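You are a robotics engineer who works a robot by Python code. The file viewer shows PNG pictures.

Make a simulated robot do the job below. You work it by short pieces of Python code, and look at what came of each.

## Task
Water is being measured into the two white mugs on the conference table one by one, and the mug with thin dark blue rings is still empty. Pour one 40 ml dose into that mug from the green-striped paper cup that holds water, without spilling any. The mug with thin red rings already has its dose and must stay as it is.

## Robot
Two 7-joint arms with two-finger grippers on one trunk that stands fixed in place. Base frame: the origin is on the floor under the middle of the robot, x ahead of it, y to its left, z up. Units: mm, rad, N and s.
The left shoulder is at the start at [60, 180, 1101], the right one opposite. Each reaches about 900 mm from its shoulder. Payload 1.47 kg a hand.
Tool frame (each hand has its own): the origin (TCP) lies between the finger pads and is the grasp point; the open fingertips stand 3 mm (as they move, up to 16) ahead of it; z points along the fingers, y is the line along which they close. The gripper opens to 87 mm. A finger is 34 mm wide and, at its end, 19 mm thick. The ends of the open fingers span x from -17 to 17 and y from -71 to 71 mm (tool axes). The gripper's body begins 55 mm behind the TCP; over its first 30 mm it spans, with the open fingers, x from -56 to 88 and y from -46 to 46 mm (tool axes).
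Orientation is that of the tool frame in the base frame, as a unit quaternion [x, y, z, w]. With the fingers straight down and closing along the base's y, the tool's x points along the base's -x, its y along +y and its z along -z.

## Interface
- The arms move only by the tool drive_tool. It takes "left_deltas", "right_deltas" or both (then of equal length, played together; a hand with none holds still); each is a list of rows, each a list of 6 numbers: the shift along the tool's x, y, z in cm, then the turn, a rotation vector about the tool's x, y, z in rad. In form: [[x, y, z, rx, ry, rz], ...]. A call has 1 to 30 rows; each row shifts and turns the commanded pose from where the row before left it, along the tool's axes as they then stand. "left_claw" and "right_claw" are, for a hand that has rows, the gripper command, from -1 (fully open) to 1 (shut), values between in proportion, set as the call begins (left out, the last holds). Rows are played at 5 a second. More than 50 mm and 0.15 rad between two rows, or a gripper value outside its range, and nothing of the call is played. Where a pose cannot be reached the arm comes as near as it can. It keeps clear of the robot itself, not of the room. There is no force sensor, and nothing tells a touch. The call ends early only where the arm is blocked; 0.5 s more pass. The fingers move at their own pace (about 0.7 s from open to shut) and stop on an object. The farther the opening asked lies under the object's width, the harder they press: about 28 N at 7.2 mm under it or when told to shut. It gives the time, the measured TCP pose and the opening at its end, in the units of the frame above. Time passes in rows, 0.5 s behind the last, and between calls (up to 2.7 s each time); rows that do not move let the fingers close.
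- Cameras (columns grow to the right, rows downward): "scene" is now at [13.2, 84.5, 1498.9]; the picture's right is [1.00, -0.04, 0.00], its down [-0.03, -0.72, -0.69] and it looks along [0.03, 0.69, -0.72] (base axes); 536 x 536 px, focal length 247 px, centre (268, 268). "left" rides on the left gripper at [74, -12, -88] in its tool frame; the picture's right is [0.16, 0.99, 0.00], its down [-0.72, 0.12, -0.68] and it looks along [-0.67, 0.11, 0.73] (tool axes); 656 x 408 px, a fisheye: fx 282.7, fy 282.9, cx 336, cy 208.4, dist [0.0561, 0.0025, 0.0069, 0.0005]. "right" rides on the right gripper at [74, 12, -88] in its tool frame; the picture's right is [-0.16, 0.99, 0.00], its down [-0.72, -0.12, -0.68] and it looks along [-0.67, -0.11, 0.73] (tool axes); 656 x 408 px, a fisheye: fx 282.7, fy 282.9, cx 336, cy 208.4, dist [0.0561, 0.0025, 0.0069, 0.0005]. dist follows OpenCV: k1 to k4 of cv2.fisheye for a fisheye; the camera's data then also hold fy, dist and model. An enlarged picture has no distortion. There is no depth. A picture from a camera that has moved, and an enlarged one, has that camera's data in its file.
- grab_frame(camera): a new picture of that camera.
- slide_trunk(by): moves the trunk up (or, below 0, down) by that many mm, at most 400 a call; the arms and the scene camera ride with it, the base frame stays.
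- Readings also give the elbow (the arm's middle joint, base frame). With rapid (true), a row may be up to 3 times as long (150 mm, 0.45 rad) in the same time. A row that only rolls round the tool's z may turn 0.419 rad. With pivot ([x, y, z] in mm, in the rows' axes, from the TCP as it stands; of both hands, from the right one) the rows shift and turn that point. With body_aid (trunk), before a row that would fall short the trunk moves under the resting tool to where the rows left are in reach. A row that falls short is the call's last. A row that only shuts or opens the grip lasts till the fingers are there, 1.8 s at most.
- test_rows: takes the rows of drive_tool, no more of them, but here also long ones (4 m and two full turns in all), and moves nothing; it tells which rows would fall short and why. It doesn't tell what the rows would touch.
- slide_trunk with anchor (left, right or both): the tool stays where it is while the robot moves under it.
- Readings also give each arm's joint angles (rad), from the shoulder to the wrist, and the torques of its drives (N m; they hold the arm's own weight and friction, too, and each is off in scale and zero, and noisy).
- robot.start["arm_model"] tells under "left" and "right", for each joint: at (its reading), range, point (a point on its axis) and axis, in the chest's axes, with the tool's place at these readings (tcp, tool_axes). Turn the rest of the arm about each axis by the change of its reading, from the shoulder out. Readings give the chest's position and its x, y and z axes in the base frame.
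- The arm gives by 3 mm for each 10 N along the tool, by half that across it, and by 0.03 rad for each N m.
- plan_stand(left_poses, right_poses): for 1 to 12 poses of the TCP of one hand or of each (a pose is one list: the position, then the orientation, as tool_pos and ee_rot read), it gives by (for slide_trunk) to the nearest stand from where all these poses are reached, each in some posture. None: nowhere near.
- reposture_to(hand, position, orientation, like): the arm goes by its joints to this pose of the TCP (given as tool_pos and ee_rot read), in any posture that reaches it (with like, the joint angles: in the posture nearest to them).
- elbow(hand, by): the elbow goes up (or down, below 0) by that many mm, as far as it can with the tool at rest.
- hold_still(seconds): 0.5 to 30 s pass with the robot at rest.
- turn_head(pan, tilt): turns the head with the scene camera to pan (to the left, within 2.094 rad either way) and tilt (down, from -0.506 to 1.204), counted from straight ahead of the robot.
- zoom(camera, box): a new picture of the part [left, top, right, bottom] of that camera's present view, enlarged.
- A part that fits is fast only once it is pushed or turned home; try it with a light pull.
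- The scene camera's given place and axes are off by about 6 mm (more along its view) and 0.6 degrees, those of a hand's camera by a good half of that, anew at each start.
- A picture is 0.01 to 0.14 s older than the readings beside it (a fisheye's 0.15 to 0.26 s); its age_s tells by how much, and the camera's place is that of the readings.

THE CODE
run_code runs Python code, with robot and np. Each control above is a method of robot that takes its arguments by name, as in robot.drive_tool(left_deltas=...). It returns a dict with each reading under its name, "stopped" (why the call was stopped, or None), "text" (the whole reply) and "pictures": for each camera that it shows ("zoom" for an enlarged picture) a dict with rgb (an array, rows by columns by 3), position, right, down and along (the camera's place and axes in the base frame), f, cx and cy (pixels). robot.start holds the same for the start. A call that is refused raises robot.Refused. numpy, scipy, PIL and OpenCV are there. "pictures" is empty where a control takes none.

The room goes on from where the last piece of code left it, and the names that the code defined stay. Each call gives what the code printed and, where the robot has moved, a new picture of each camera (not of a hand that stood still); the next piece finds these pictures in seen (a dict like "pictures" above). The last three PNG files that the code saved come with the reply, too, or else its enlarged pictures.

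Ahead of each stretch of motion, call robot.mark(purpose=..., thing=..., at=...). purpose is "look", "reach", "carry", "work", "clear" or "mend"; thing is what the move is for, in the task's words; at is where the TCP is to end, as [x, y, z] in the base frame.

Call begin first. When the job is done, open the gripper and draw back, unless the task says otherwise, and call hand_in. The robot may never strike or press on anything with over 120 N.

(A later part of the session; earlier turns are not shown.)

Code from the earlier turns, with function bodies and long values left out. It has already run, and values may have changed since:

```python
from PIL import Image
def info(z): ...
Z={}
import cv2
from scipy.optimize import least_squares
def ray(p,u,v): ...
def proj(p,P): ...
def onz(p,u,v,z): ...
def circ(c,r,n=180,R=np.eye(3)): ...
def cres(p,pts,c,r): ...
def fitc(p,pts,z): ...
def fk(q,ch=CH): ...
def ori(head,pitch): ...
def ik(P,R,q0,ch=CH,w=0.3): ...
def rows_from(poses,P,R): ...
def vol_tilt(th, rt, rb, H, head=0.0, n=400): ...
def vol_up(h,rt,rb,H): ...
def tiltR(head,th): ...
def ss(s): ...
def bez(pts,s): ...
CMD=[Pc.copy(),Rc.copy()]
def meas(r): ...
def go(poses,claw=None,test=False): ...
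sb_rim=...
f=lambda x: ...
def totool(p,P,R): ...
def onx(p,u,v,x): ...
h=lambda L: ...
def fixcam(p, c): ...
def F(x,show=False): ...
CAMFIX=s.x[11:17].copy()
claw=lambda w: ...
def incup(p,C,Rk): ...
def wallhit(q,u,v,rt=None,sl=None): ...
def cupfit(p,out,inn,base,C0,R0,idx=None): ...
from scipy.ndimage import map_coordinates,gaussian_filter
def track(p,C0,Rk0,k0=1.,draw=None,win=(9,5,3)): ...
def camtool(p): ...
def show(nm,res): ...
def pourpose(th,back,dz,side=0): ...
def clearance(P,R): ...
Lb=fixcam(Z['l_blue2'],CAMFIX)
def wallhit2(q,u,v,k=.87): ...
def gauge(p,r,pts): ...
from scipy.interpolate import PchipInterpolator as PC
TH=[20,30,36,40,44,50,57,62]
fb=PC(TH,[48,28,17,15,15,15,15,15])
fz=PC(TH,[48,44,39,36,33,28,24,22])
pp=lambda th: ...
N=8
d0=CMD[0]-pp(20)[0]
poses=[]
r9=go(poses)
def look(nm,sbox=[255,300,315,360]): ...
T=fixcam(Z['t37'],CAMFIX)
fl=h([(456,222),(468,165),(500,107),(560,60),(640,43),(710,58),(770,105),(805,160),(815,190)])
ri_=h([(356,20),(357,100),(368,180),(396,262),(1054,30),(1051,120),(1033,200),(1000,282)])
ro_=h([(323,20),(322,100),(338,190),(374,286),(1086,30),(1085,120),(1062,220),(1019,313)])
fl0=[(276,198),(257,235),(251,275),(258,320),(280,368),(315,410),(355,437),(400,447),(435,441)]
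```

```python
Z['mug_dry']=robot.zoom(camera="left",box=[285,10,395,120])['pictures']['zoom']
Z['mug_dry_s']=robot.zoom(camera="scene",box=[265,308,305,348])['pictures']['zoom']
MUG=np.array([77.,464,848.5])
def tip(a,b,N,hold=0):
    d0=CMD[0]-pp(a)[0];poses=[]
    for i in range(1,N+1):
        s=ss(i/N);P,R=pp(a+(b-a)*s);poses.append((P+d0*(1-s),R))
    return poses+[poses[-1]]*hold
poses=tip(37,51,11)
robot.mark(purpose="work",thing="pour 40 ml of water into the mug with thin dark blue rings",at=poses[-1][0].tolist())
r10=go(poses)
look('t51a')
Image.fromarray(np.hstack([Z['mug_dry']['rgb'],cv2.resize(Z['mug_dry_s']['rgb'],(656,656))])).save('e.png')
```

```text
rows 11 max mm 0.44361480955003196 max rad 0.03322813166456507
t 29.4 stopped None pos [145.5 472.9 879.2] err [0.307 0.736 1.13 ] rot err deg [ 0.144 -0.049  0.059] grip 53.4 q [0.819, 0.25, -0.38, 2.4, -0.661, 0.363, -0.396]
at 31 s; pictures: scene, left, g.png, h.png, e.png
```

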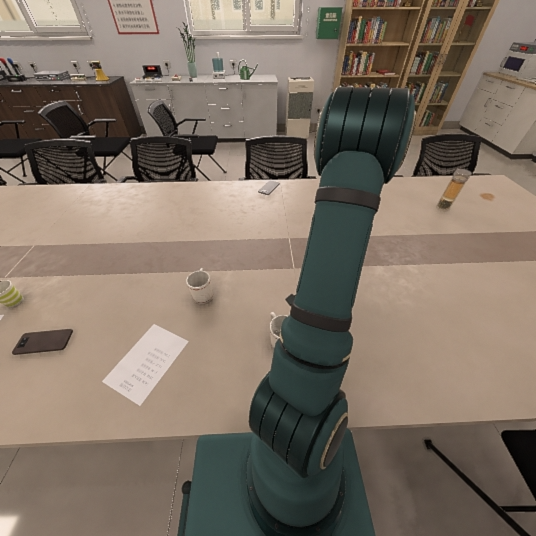

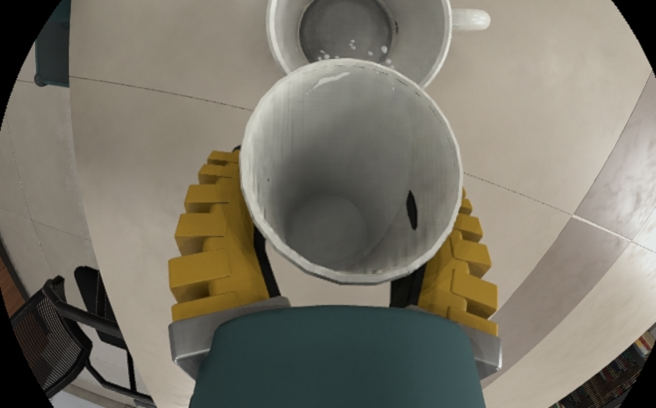

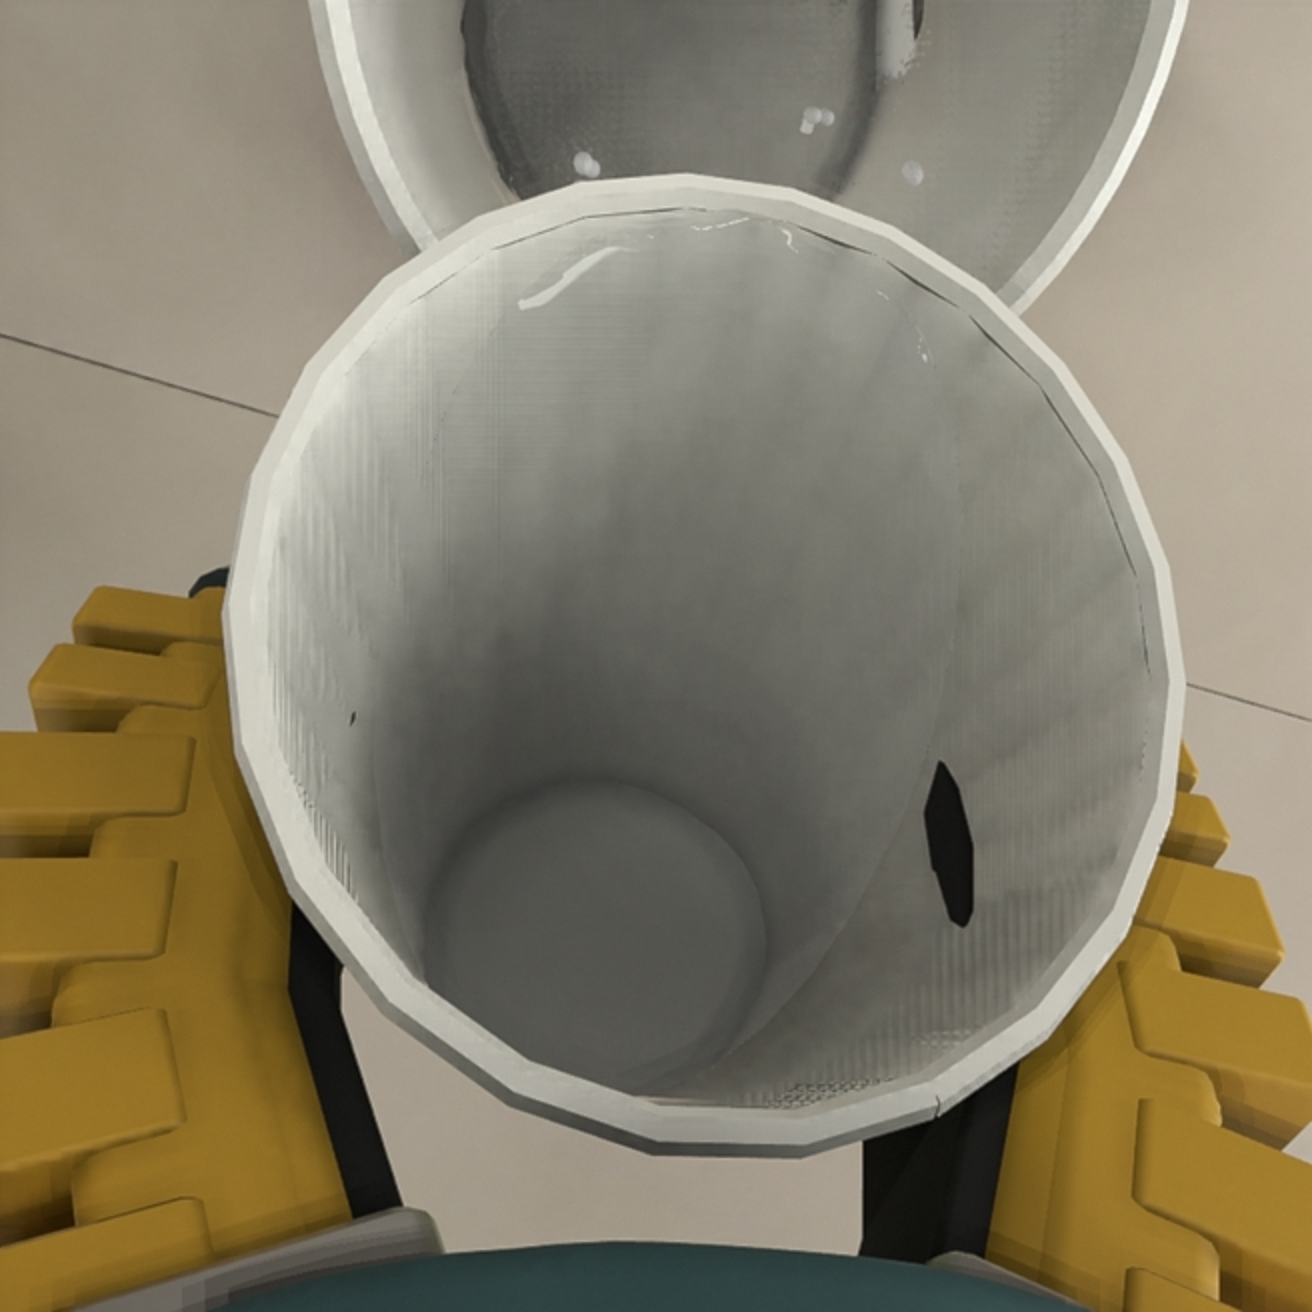

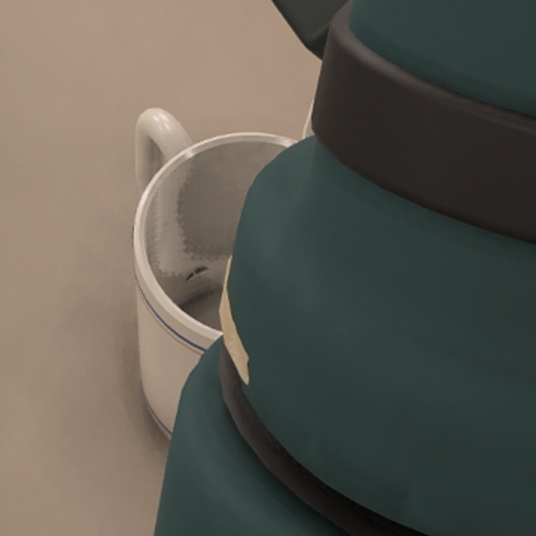

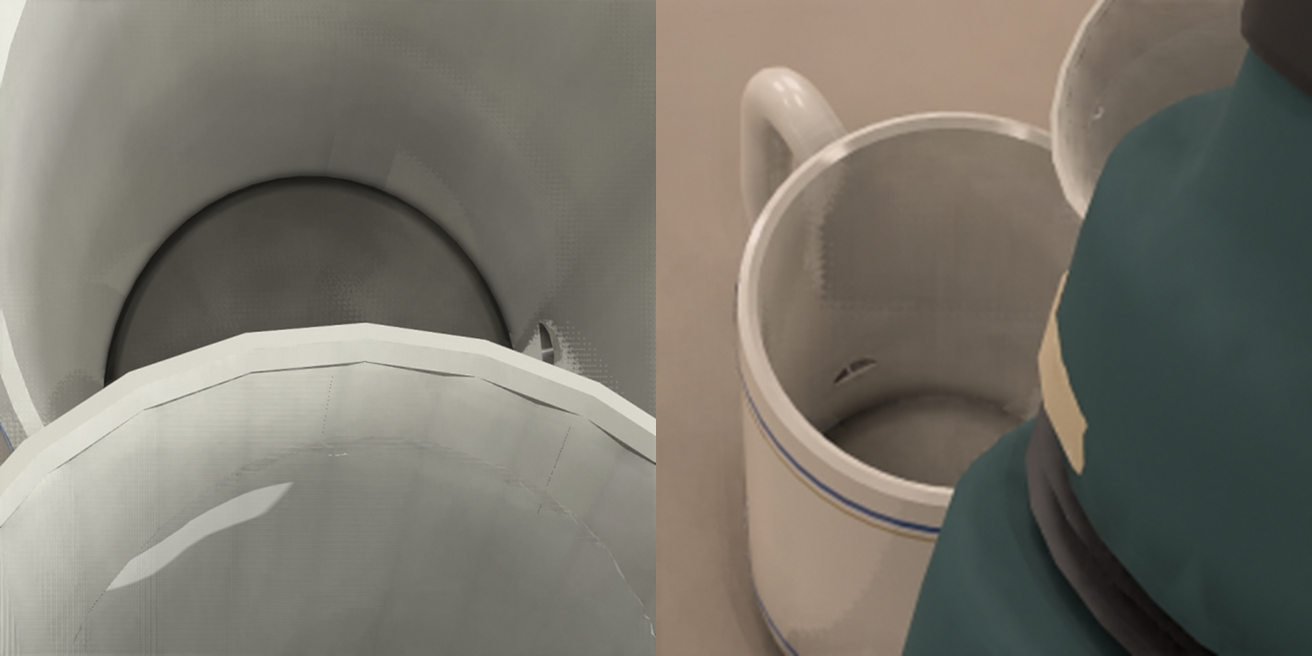

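```python
look('t51b')
Z['mug51']=robot.zoom(camera="left",box=[285,0,405,100])['pictures']['zoom']
Image.fromarray(Z['mug51']['rgb']).resize((1312,1312),Image.BICUBIC).save('h.png')
```

```text
at 34 s; pictures: g.png, e.png, h.png
```

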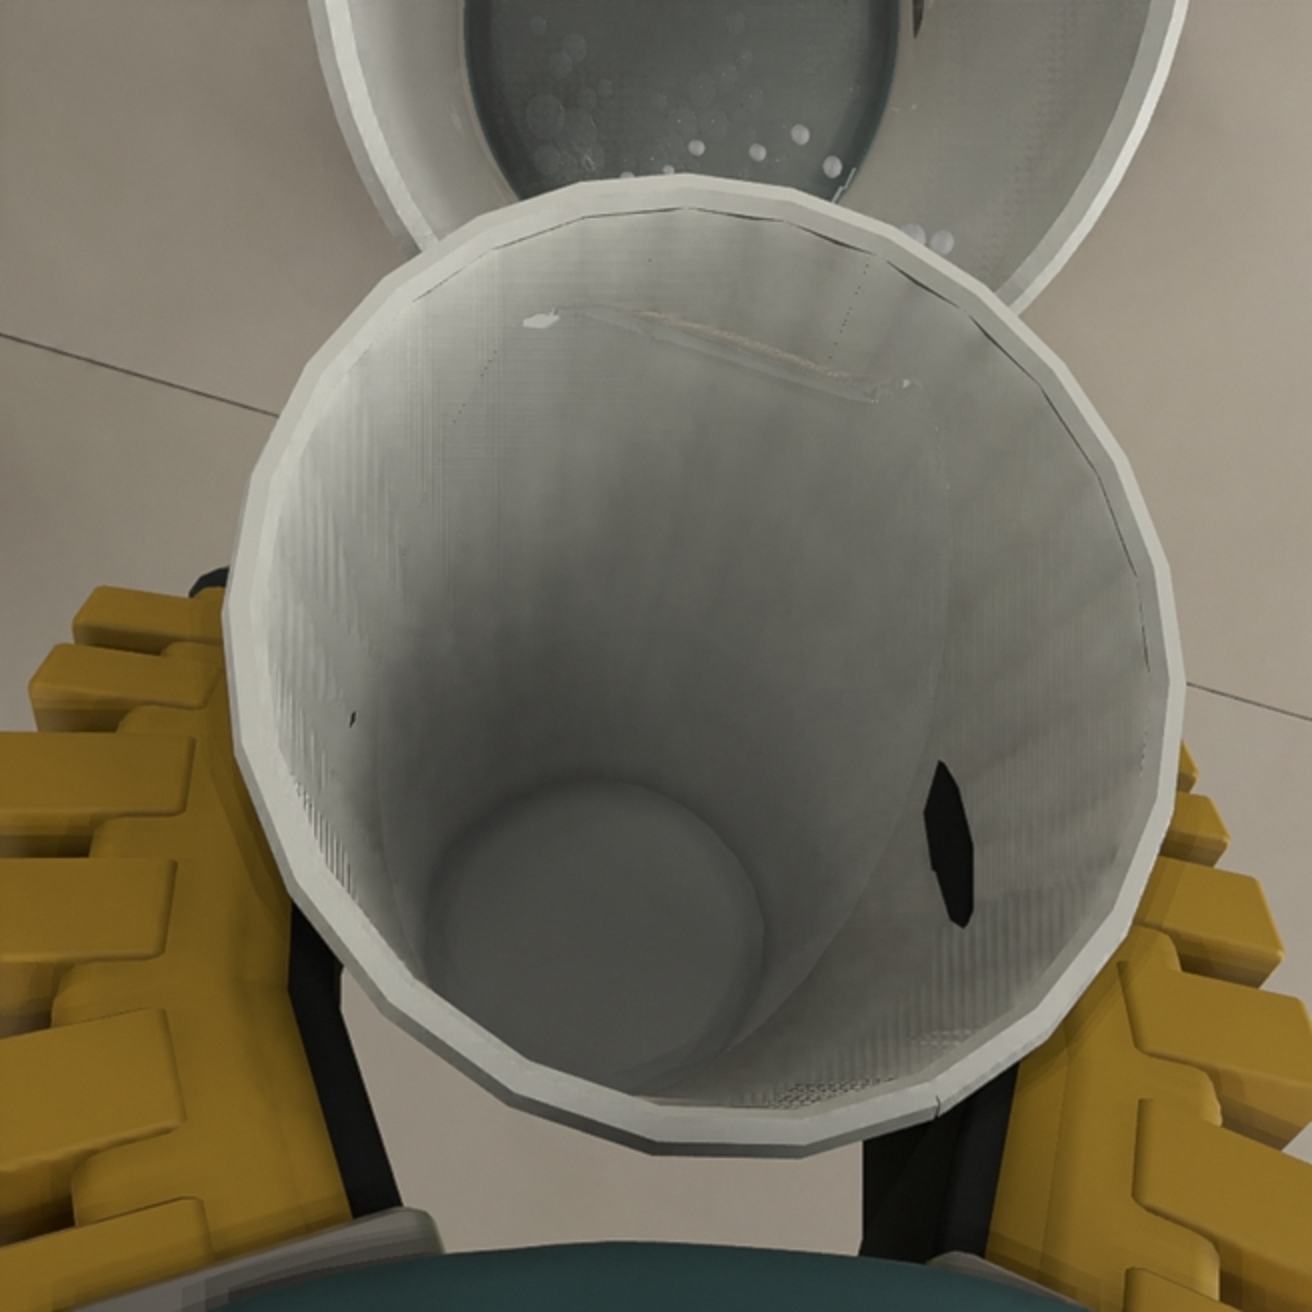

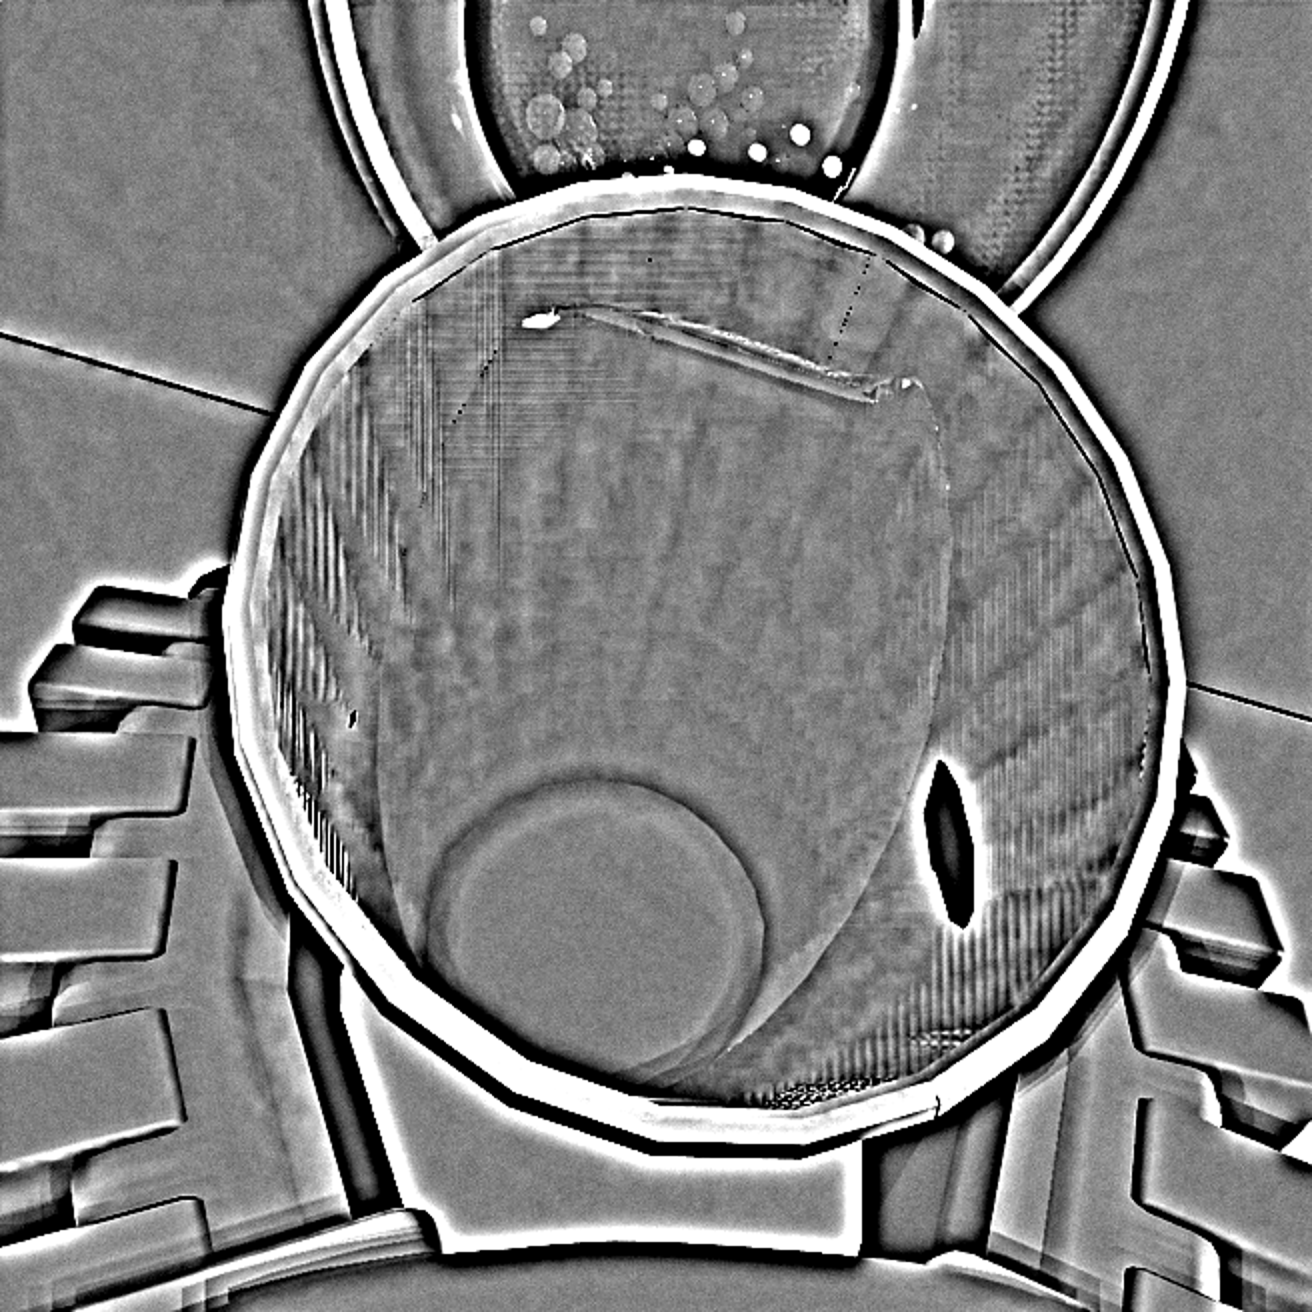

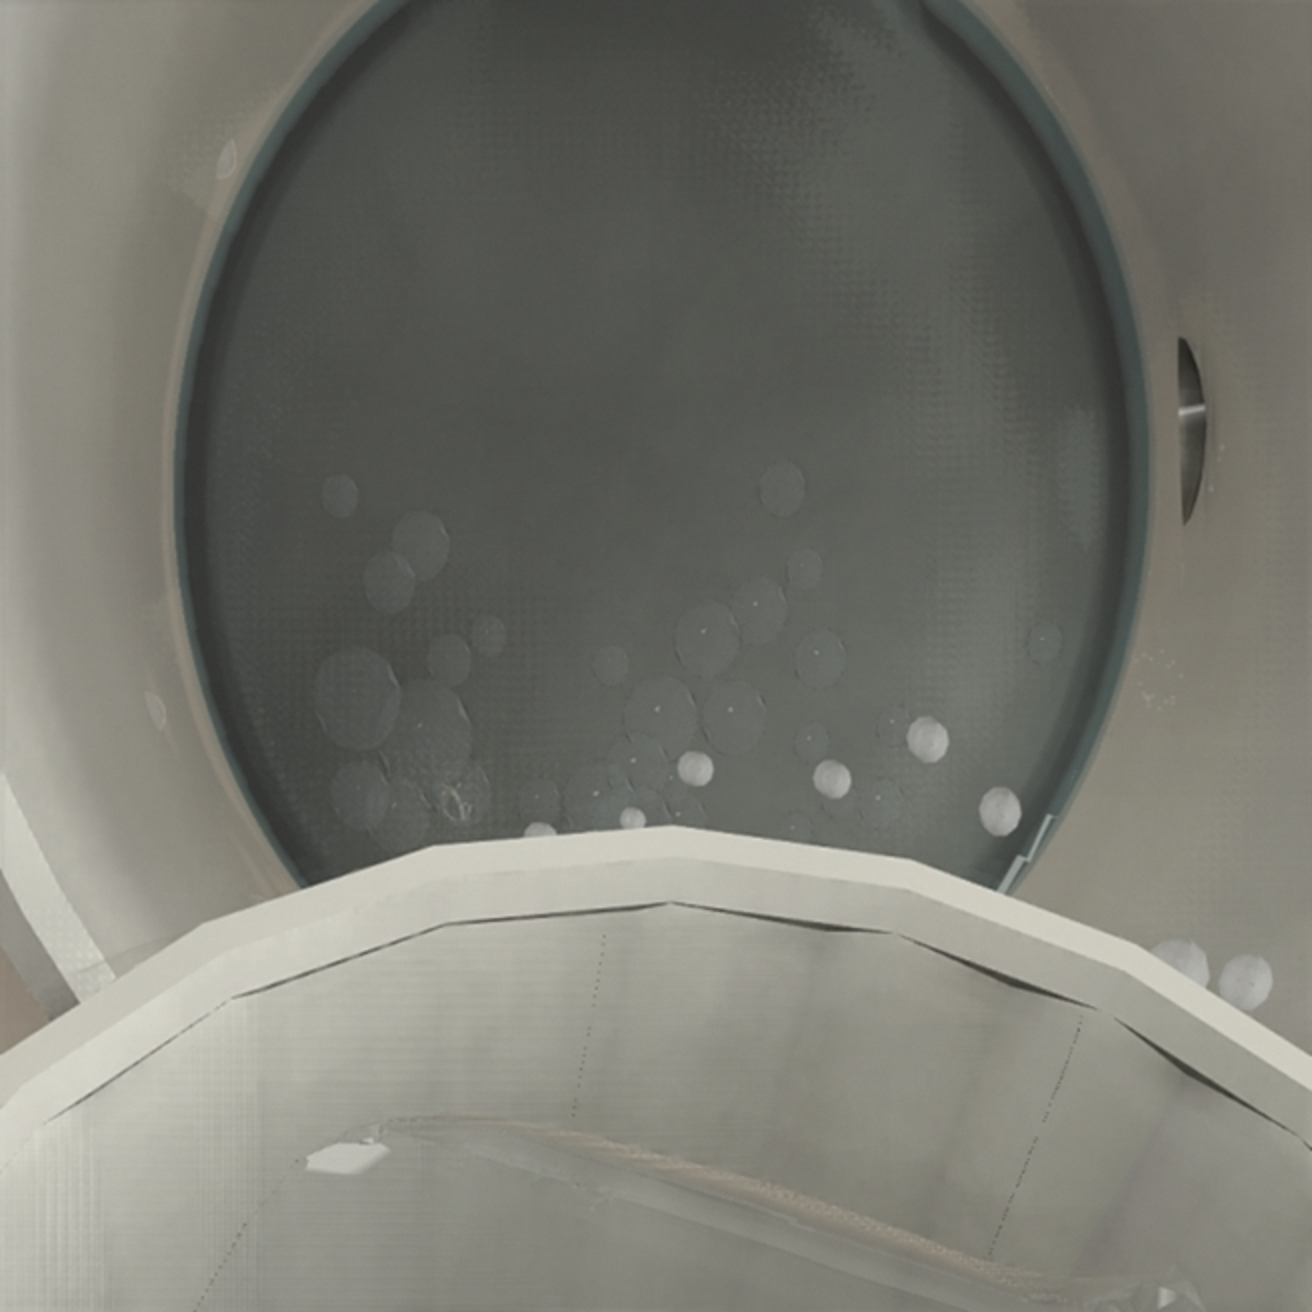

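```python
gauge(Z['t51a'],r10,h([(440,410),(470,350),(925,355),(958,500),(952,640),(925,760),(870,890),(800,985),(740,1042),(378,790),(395,890)]))
gauge(Z['t51b'],r10,h([(458,415),(495,353),(938,430),(948,490),(945,620),(920,760),(865,890),(800,982),(740,1040),(382,790),(397,890)]))
mw=h([(378,0),(300,88),(232,200),(188,340),(174,500),(185,640),(230,770),(300,885),(960,0),(1040,100),(1105,220),(1143,370),(1149,500),(1135,640),(1090,770),(1015,885)])
M=fixcam(Z['mug51'],CAMFIX);T2=fixcam(Z['t51b'],CAMFIX)
print('rim in',fitc(T2,h([(343,5),(365,100),(400,180),(438,238),(1170,5),(1135,100),(1080,200),(1003,295)]),848.5))
for zz in (757,761,765,769):print(zz,fitc(M,mw,zz))
Z['mug51s']=robot.zoom(camera="scene",box=[265,308,305,348])['pictures']['zoom']
a=Z['mug_dry_s']['rgb'][250:420,110:280];b=Z['mug51s']['rgb'][250:420,110:280]
Image.fromarray(np.hstack([a,b])).resize((1360,680),Image.BICUBIC).save('h.png')
Z['t51c']=robot.zoom(camera="left",box=[205,40,475,310])['pictures']['zoom']
Image.fromarray(Z['t51c']['rgb']).resize((1312,1312),Image.BICUBIC).save('g.png')
```

```text
tilt 51.07 side -0.14
   (220.0, 205.0) [ 20.2  22.5 -12.4] over lip 3.24 V 93.5
   (235.0, 175.0) [23.4 20.6 -8.9] over lip 2.96 V 92.3
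   (462.5, 177.5) [ 28.4 -15.7  -6.2] over lip 0.84 V 83.0
   (479.0, 250.0) [ 21.  -21.7 -14. ] over lip 1.74 V 86.9
   (476.0, 320.0) [ 12.8 -24.9 -23.1] over lip 2.34 V 89.6
   (462.5, 380.0) [  4.8 -25.9 -32.2] over lip 2.88 V 91.9
   (435.0, 445.0) [ -5.1 -24.6 -43.6] over lip 3.47 V 94.5
   (400.0, 492.5) [-13.2 -20.7 -54.9] over lip 2.63 V 90.8
   (370.0, 521.0) [-18.9 -15.9 -61.8] over lip 2.68 V 91.1
   (189.0, 395.0) [ -3.2  25.4 -38.3] over lip 5.21 V 102.0
   (197.5, 445.0) [-11.   22.9 -44.4] over lip 7.39 V 111.3
tilt 51.07 side -0.14
   (229.0, 207.5) [ 21.5  21.3 -14.4] over lip 0.98 V 83.6
   (247.5, 176.5) [ 25.1  18.8 -10.6] over lip 0.62 V 82.1
   (469.0, 215.0) [ 25.2 -18.6 -10.8] over lip 0.51 V 81.6
   (474.0, 245.0) [ 22.  -20.9 -14.2] over lip 0.82 V 82.9
   (472.5, 310.0) [ 14.7 -24.2 -22.9] over lip 1.06 V 84.0
   (460.0, 380.0) [  5.2 -25.8 -33.1] over lip 2.05 V 88.3
   (432.5, 445.0) [ -4.8 -24.5 -44.9] over lip 2.37 V 89.7
   (400.0, 491.0) [-12.7 -20.8 -55.5] over lip 1.9 V 87.7
   (370.0, 520.0) [-18.5 -16.1 -62.7] over lip 1.79 V 87.2
   (191.0, 395.0) [ -2.5  25.3 -40.1] over lip 3.51 V 94.7
   (198.5, 445.0) [-10.5  22.9 -46.1] over lip 5.94 V 105.2
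rim in (array([ 75.063, 464.337,  38.59 ]), np.float64(0.1630763152641208))
757 (array([ 76.71 , 463.63 ,  34.736]), np.float64(0.2997615393950852))
761 (array([ 76.992, 463.447,  34.112]), np.float64(0.294368670377267))
765 (array([ 77.275, 463.264,  33.487]), np.float64(0.28897580141293133))
769 (array([ 77.557, 463.081,  32.862]), np.float64(0.28358293285439373))
at 34 s; pictures: h.png, g.png
```

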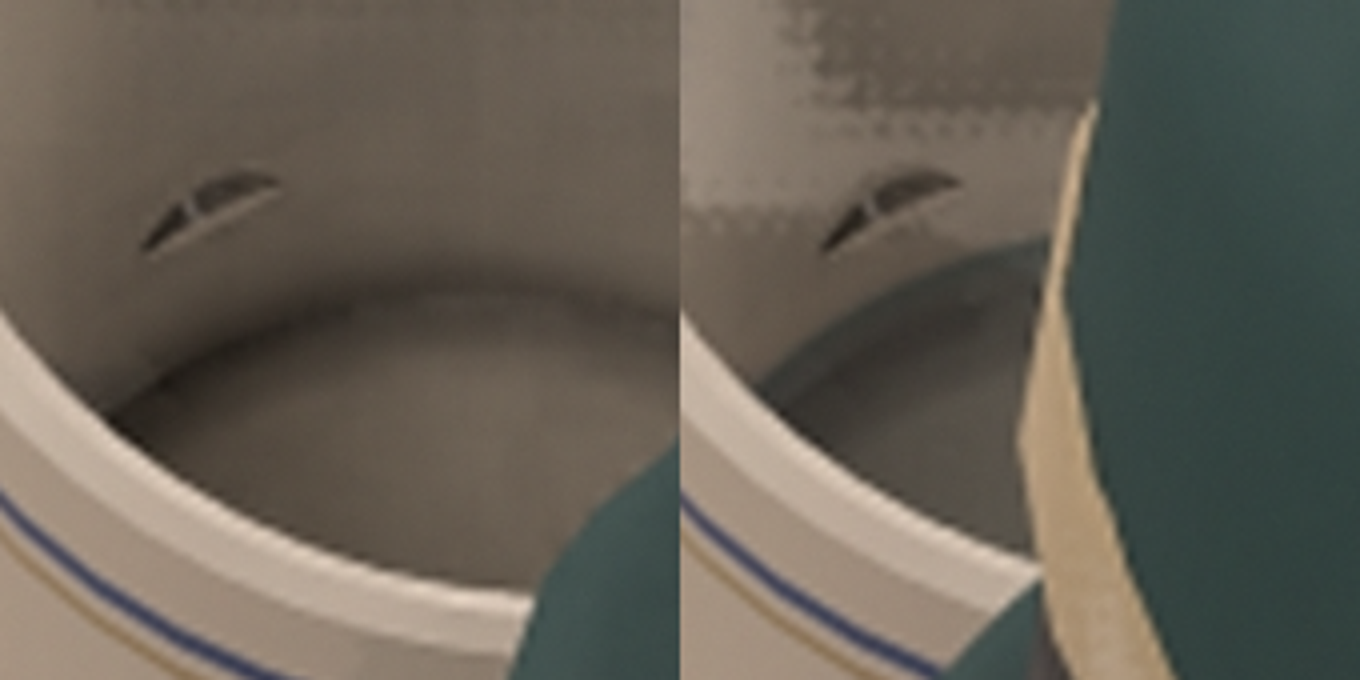

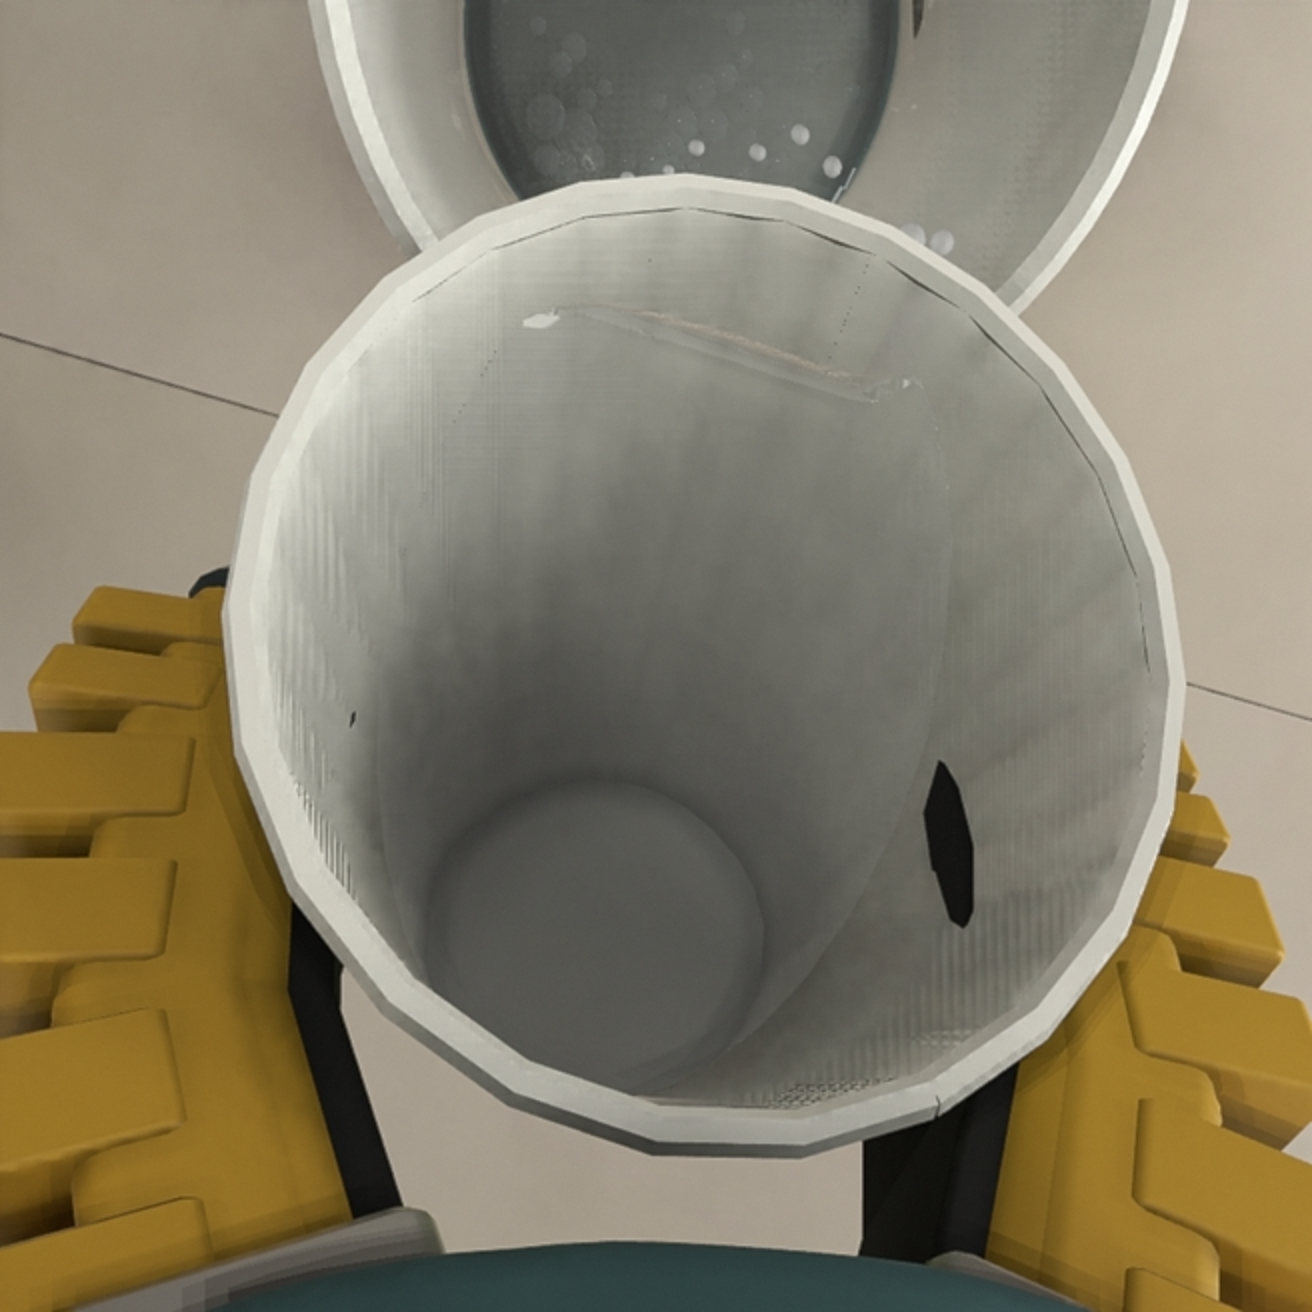

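```python
fb=PC([20,30,36,40,44,50,54.5,62],[48,28,17,13,11,9,8,8]);fz=PC([20,30,36,40,44,50,54.5,62],[48,45,41,39,36,32,29,26])
poses=tip(51,54.5,5)
print([round(clearance(*p)[0],1) for p in poses])
robot.mark(purpose="work",thing="pour 40 ml of water into the mug with thin dark blue rings",at=poses[-1][0].tolist())
r11=go(poses)
Z['t54a']=robot.zoom(camera="left",box=[205,40,475,310])['pictures']['zoom']
```

```text
[np.float64(9.5), np.float64(9.3), np.float64(9.3), np.float64(9.7), np.float64(9.9)]
rows 5 max mm 2.602041128650887 max rad 0.018081611050661223
t 34.7 stopped None pos [139.9 472.  884.9] err [1.874 0.844 1.893] rot err deg [0.003 0.092 0.047] grip 53.4 q [0.885, 0.211, -0.354, 2.424, -0.609, 0.311, -0.49]
at 36 s; pictures: scene, left, 090_zoom.png
```

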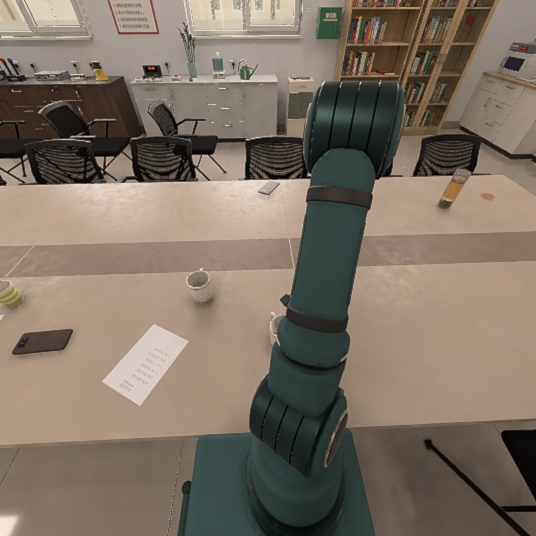

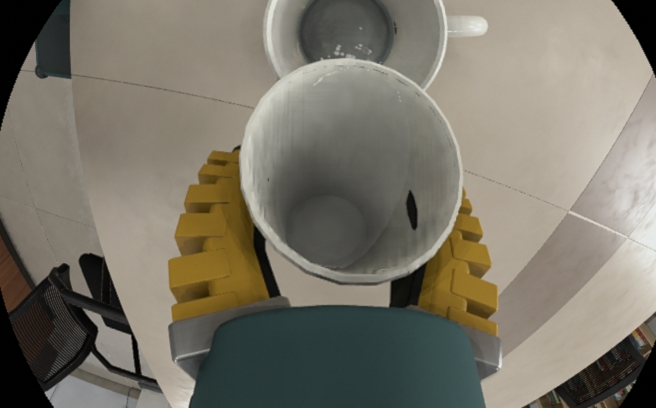

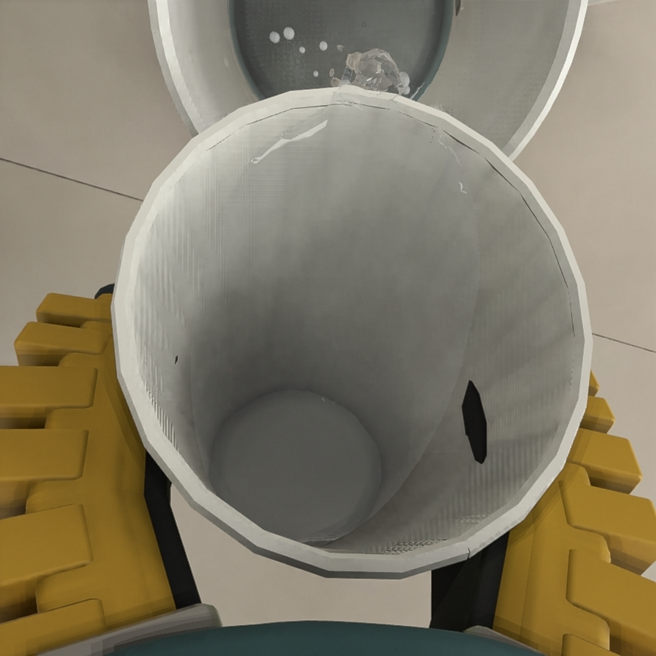

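```python
look('t54b',[265,308,305,348])
Z['mug54']=robot.zoom(camera="left",box=[285,0,405,100])['pictures']['zoom']
Image.fromarray(np.hstack([Z['mug54']['rgb'],cv2.resize(Z['t54bs']['rgb'],(656,656))])).save('h.png')
```

```text
at 40 s; pictures: g.png, e.png, h.png
```

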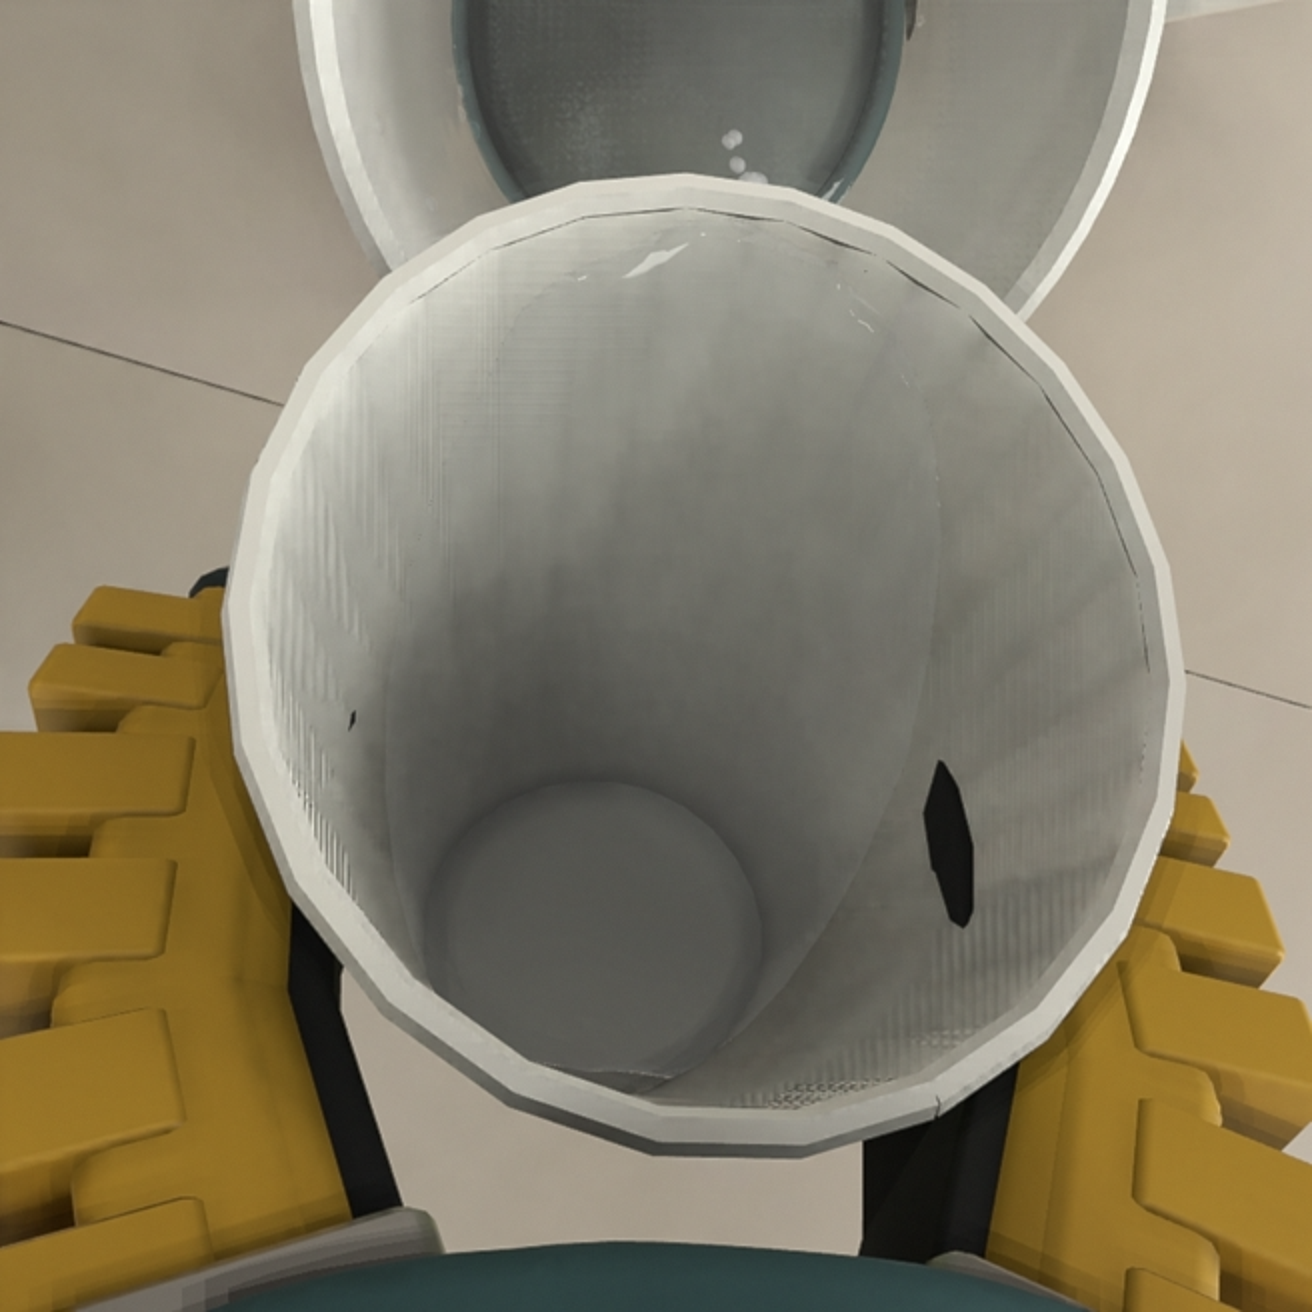

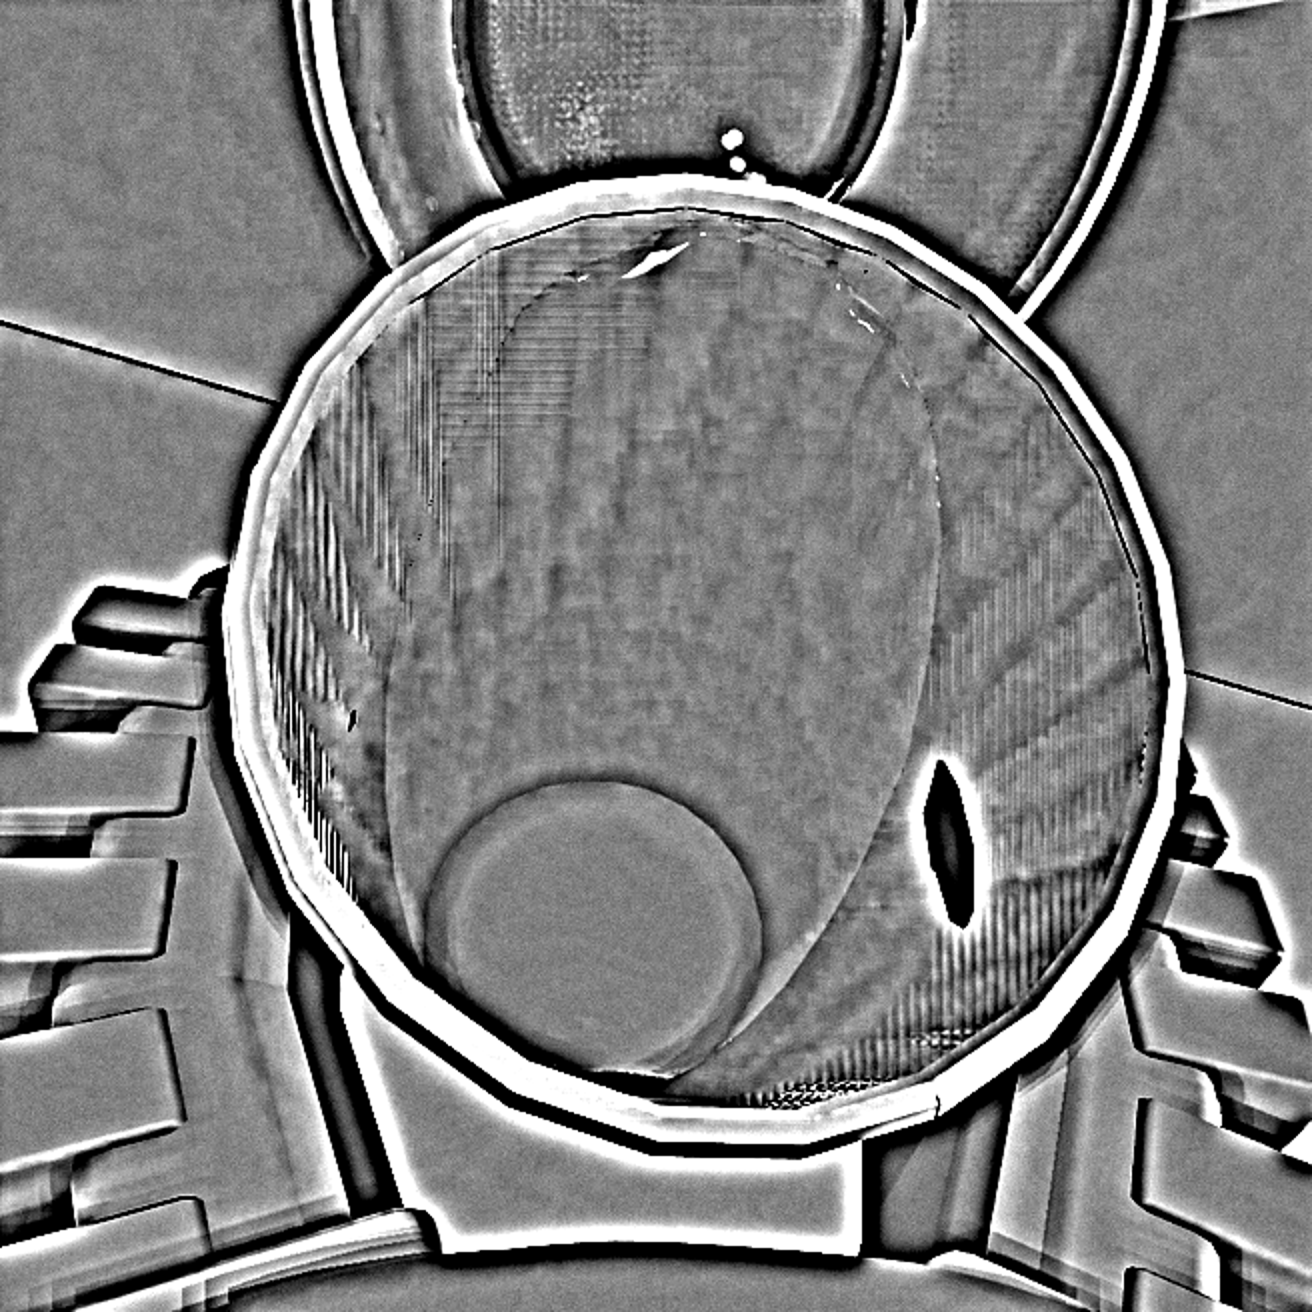

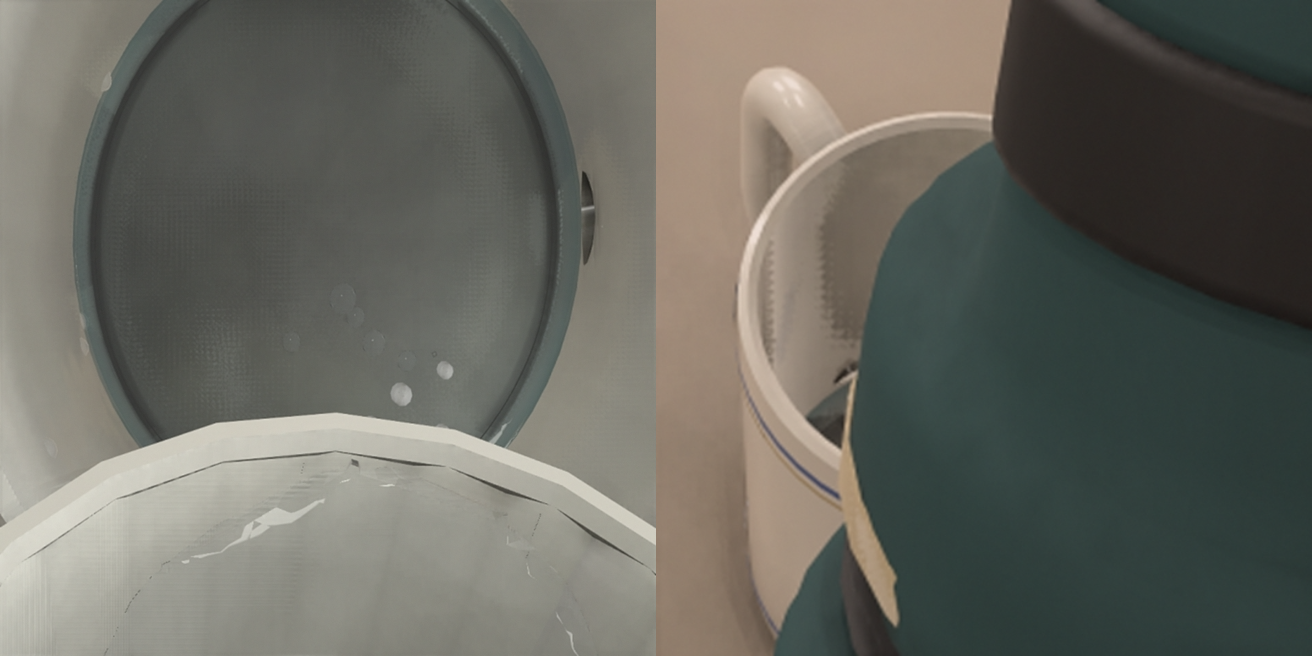

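```python
gauge(Z['t54b'],r11,h([(497,365),(930,420),(940,505),(932,630),(905,765),(855,885),(795,978),(735,1040),(387,790),(399,890)]))
fb=PC([0,10,20,30,36,40,44,50,54.5,62],[66,56,42,24,15,12,10,8.5,8,8]);fz=PC([0,10,20,30,36,40,44,50,54.5,62],[62,56,51,46,42,39.5,36.5,32,29,26])
poses=tip(54.5,0,14)
print([round(clearance(*p)[0],1) for p in poses]);go(poses,test=True)
```

```text
tilt 54.41 side -0.02
   (248.5, 182.5) [ 25.   18.5 -11.9] over lip 0.75 V 70.5
   (465.0, 210.0) [ 25.9 -17.9 -10.6] over lip 0.78 V 70.7
   (470.0, 252.5) [ 21.7 -20.9 -15.9] over lip 1.13 V 72.2
   (466.0, 315.0) [ 14.8 -23.8 -25.1] over lip 1.37 V 73.3
   (452.5, 382.5) [  5.8 -25.3 -35.9] over lip 2.4 V 77.9
   (427.5, 442.5) [ -3.4 -24.3 -47.7] over lip 3.02 V 80.6
   (397.5, 489.0) [-11.7 -21.  -58. ] over lip 3.79 V 84.1
   (367.5, 520.0) [-18.1 -16.  -65. ] over lip 4.89 V 89.1
   (193.5, 395.0) [ -1.6  25.1 -42.3] over lip 4.67 V 88.1
   (199.5, 445.0) [-10.   22.9 -47.8] over lip 8.33 V 104.4
[np.float64(9.7), np.float64(9.2), np.float64(8.9), np.float64(8.9), np.float64(9.3), np.float64(11.6), np.float64(16.6), np.float64(22.6), np.float64(27.2), np.float64(30.3), np.float64(31.8), np.float64(32.3), np.float64(32.4), np.float64(32.3)]
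rows 14 max mm 8.811014867656864 max rad 0.10122146398045838
every row is in reach
at 40 s; pictures: scene
```

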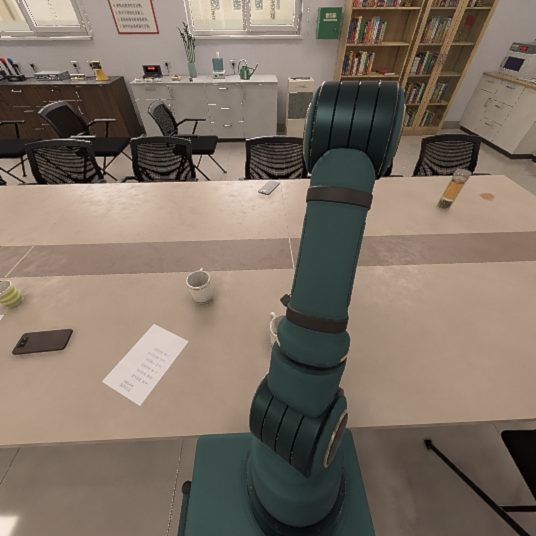

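```python
crop=lambda L:[(110+u/4,250+v/4) for u,v in L]
s_dry=crop([(110,412),(165,372),(230,332),(340,293),(450,281),(560,288),(670,310)])
s_51=crop([(75,388),(120,345),(200,295),(280,260),(365,235)])
s_54=[(u*536/656,v*536/656) for u,v in [(150,415),(165,401),(180,389),(195,379)]]
mw54=[(132,0),(110,65),(86,140),(73,240),(82,330),(110,400),(140,444),(515,0),(548,70),(572,150),(580,235),(570,320),(545,390),(510,443)]
c0=fitc(Z['s_blue'],sb_rim,848.5)[0]
for nm,sp,spts,hp,hpts in (('dry',Z['mug_dry_s'],s_dry,T,fl),('51',Z['mug51s'],s_51,M,mw),('54',Z['t54bs'],s_54,fixcam(Z['mug54'],CAMFIX),mw54)):
    f=lambda x:np.r_[cres(sp,spts,[c0[0],c0[1],x[0]],x[1]),cres(hp,hpts,[x[2],x[3],x[0]],x[1])]
    s=least_squares(f,[760,34,77,463]);print(nm,s.x,np.round(s.fun[:len(spts)],2))
a=Z['mug51s']['rgb'][250:420,110:280];b=Z['t54bs']['rgb'][250:420,110:280]
Image.fromarray(np.hstack([a,b])).resize((1360,680),Image.BICUBIC).save('h.png')
```

```text
dry [757.863  33.011  76.959 462.457] [-0.41 -0.45 -0.16  0.04  0.    0.08  0.57]
51 [762.506  33.864  77.092 463.376] [-0.27 -0.07 -0.1  -0.    0.26]
54 [767.196  34.699  75.488 463.722] [-0.22 -0.22 -0.03  0.25]
at 40 s; pictures: h.png
```

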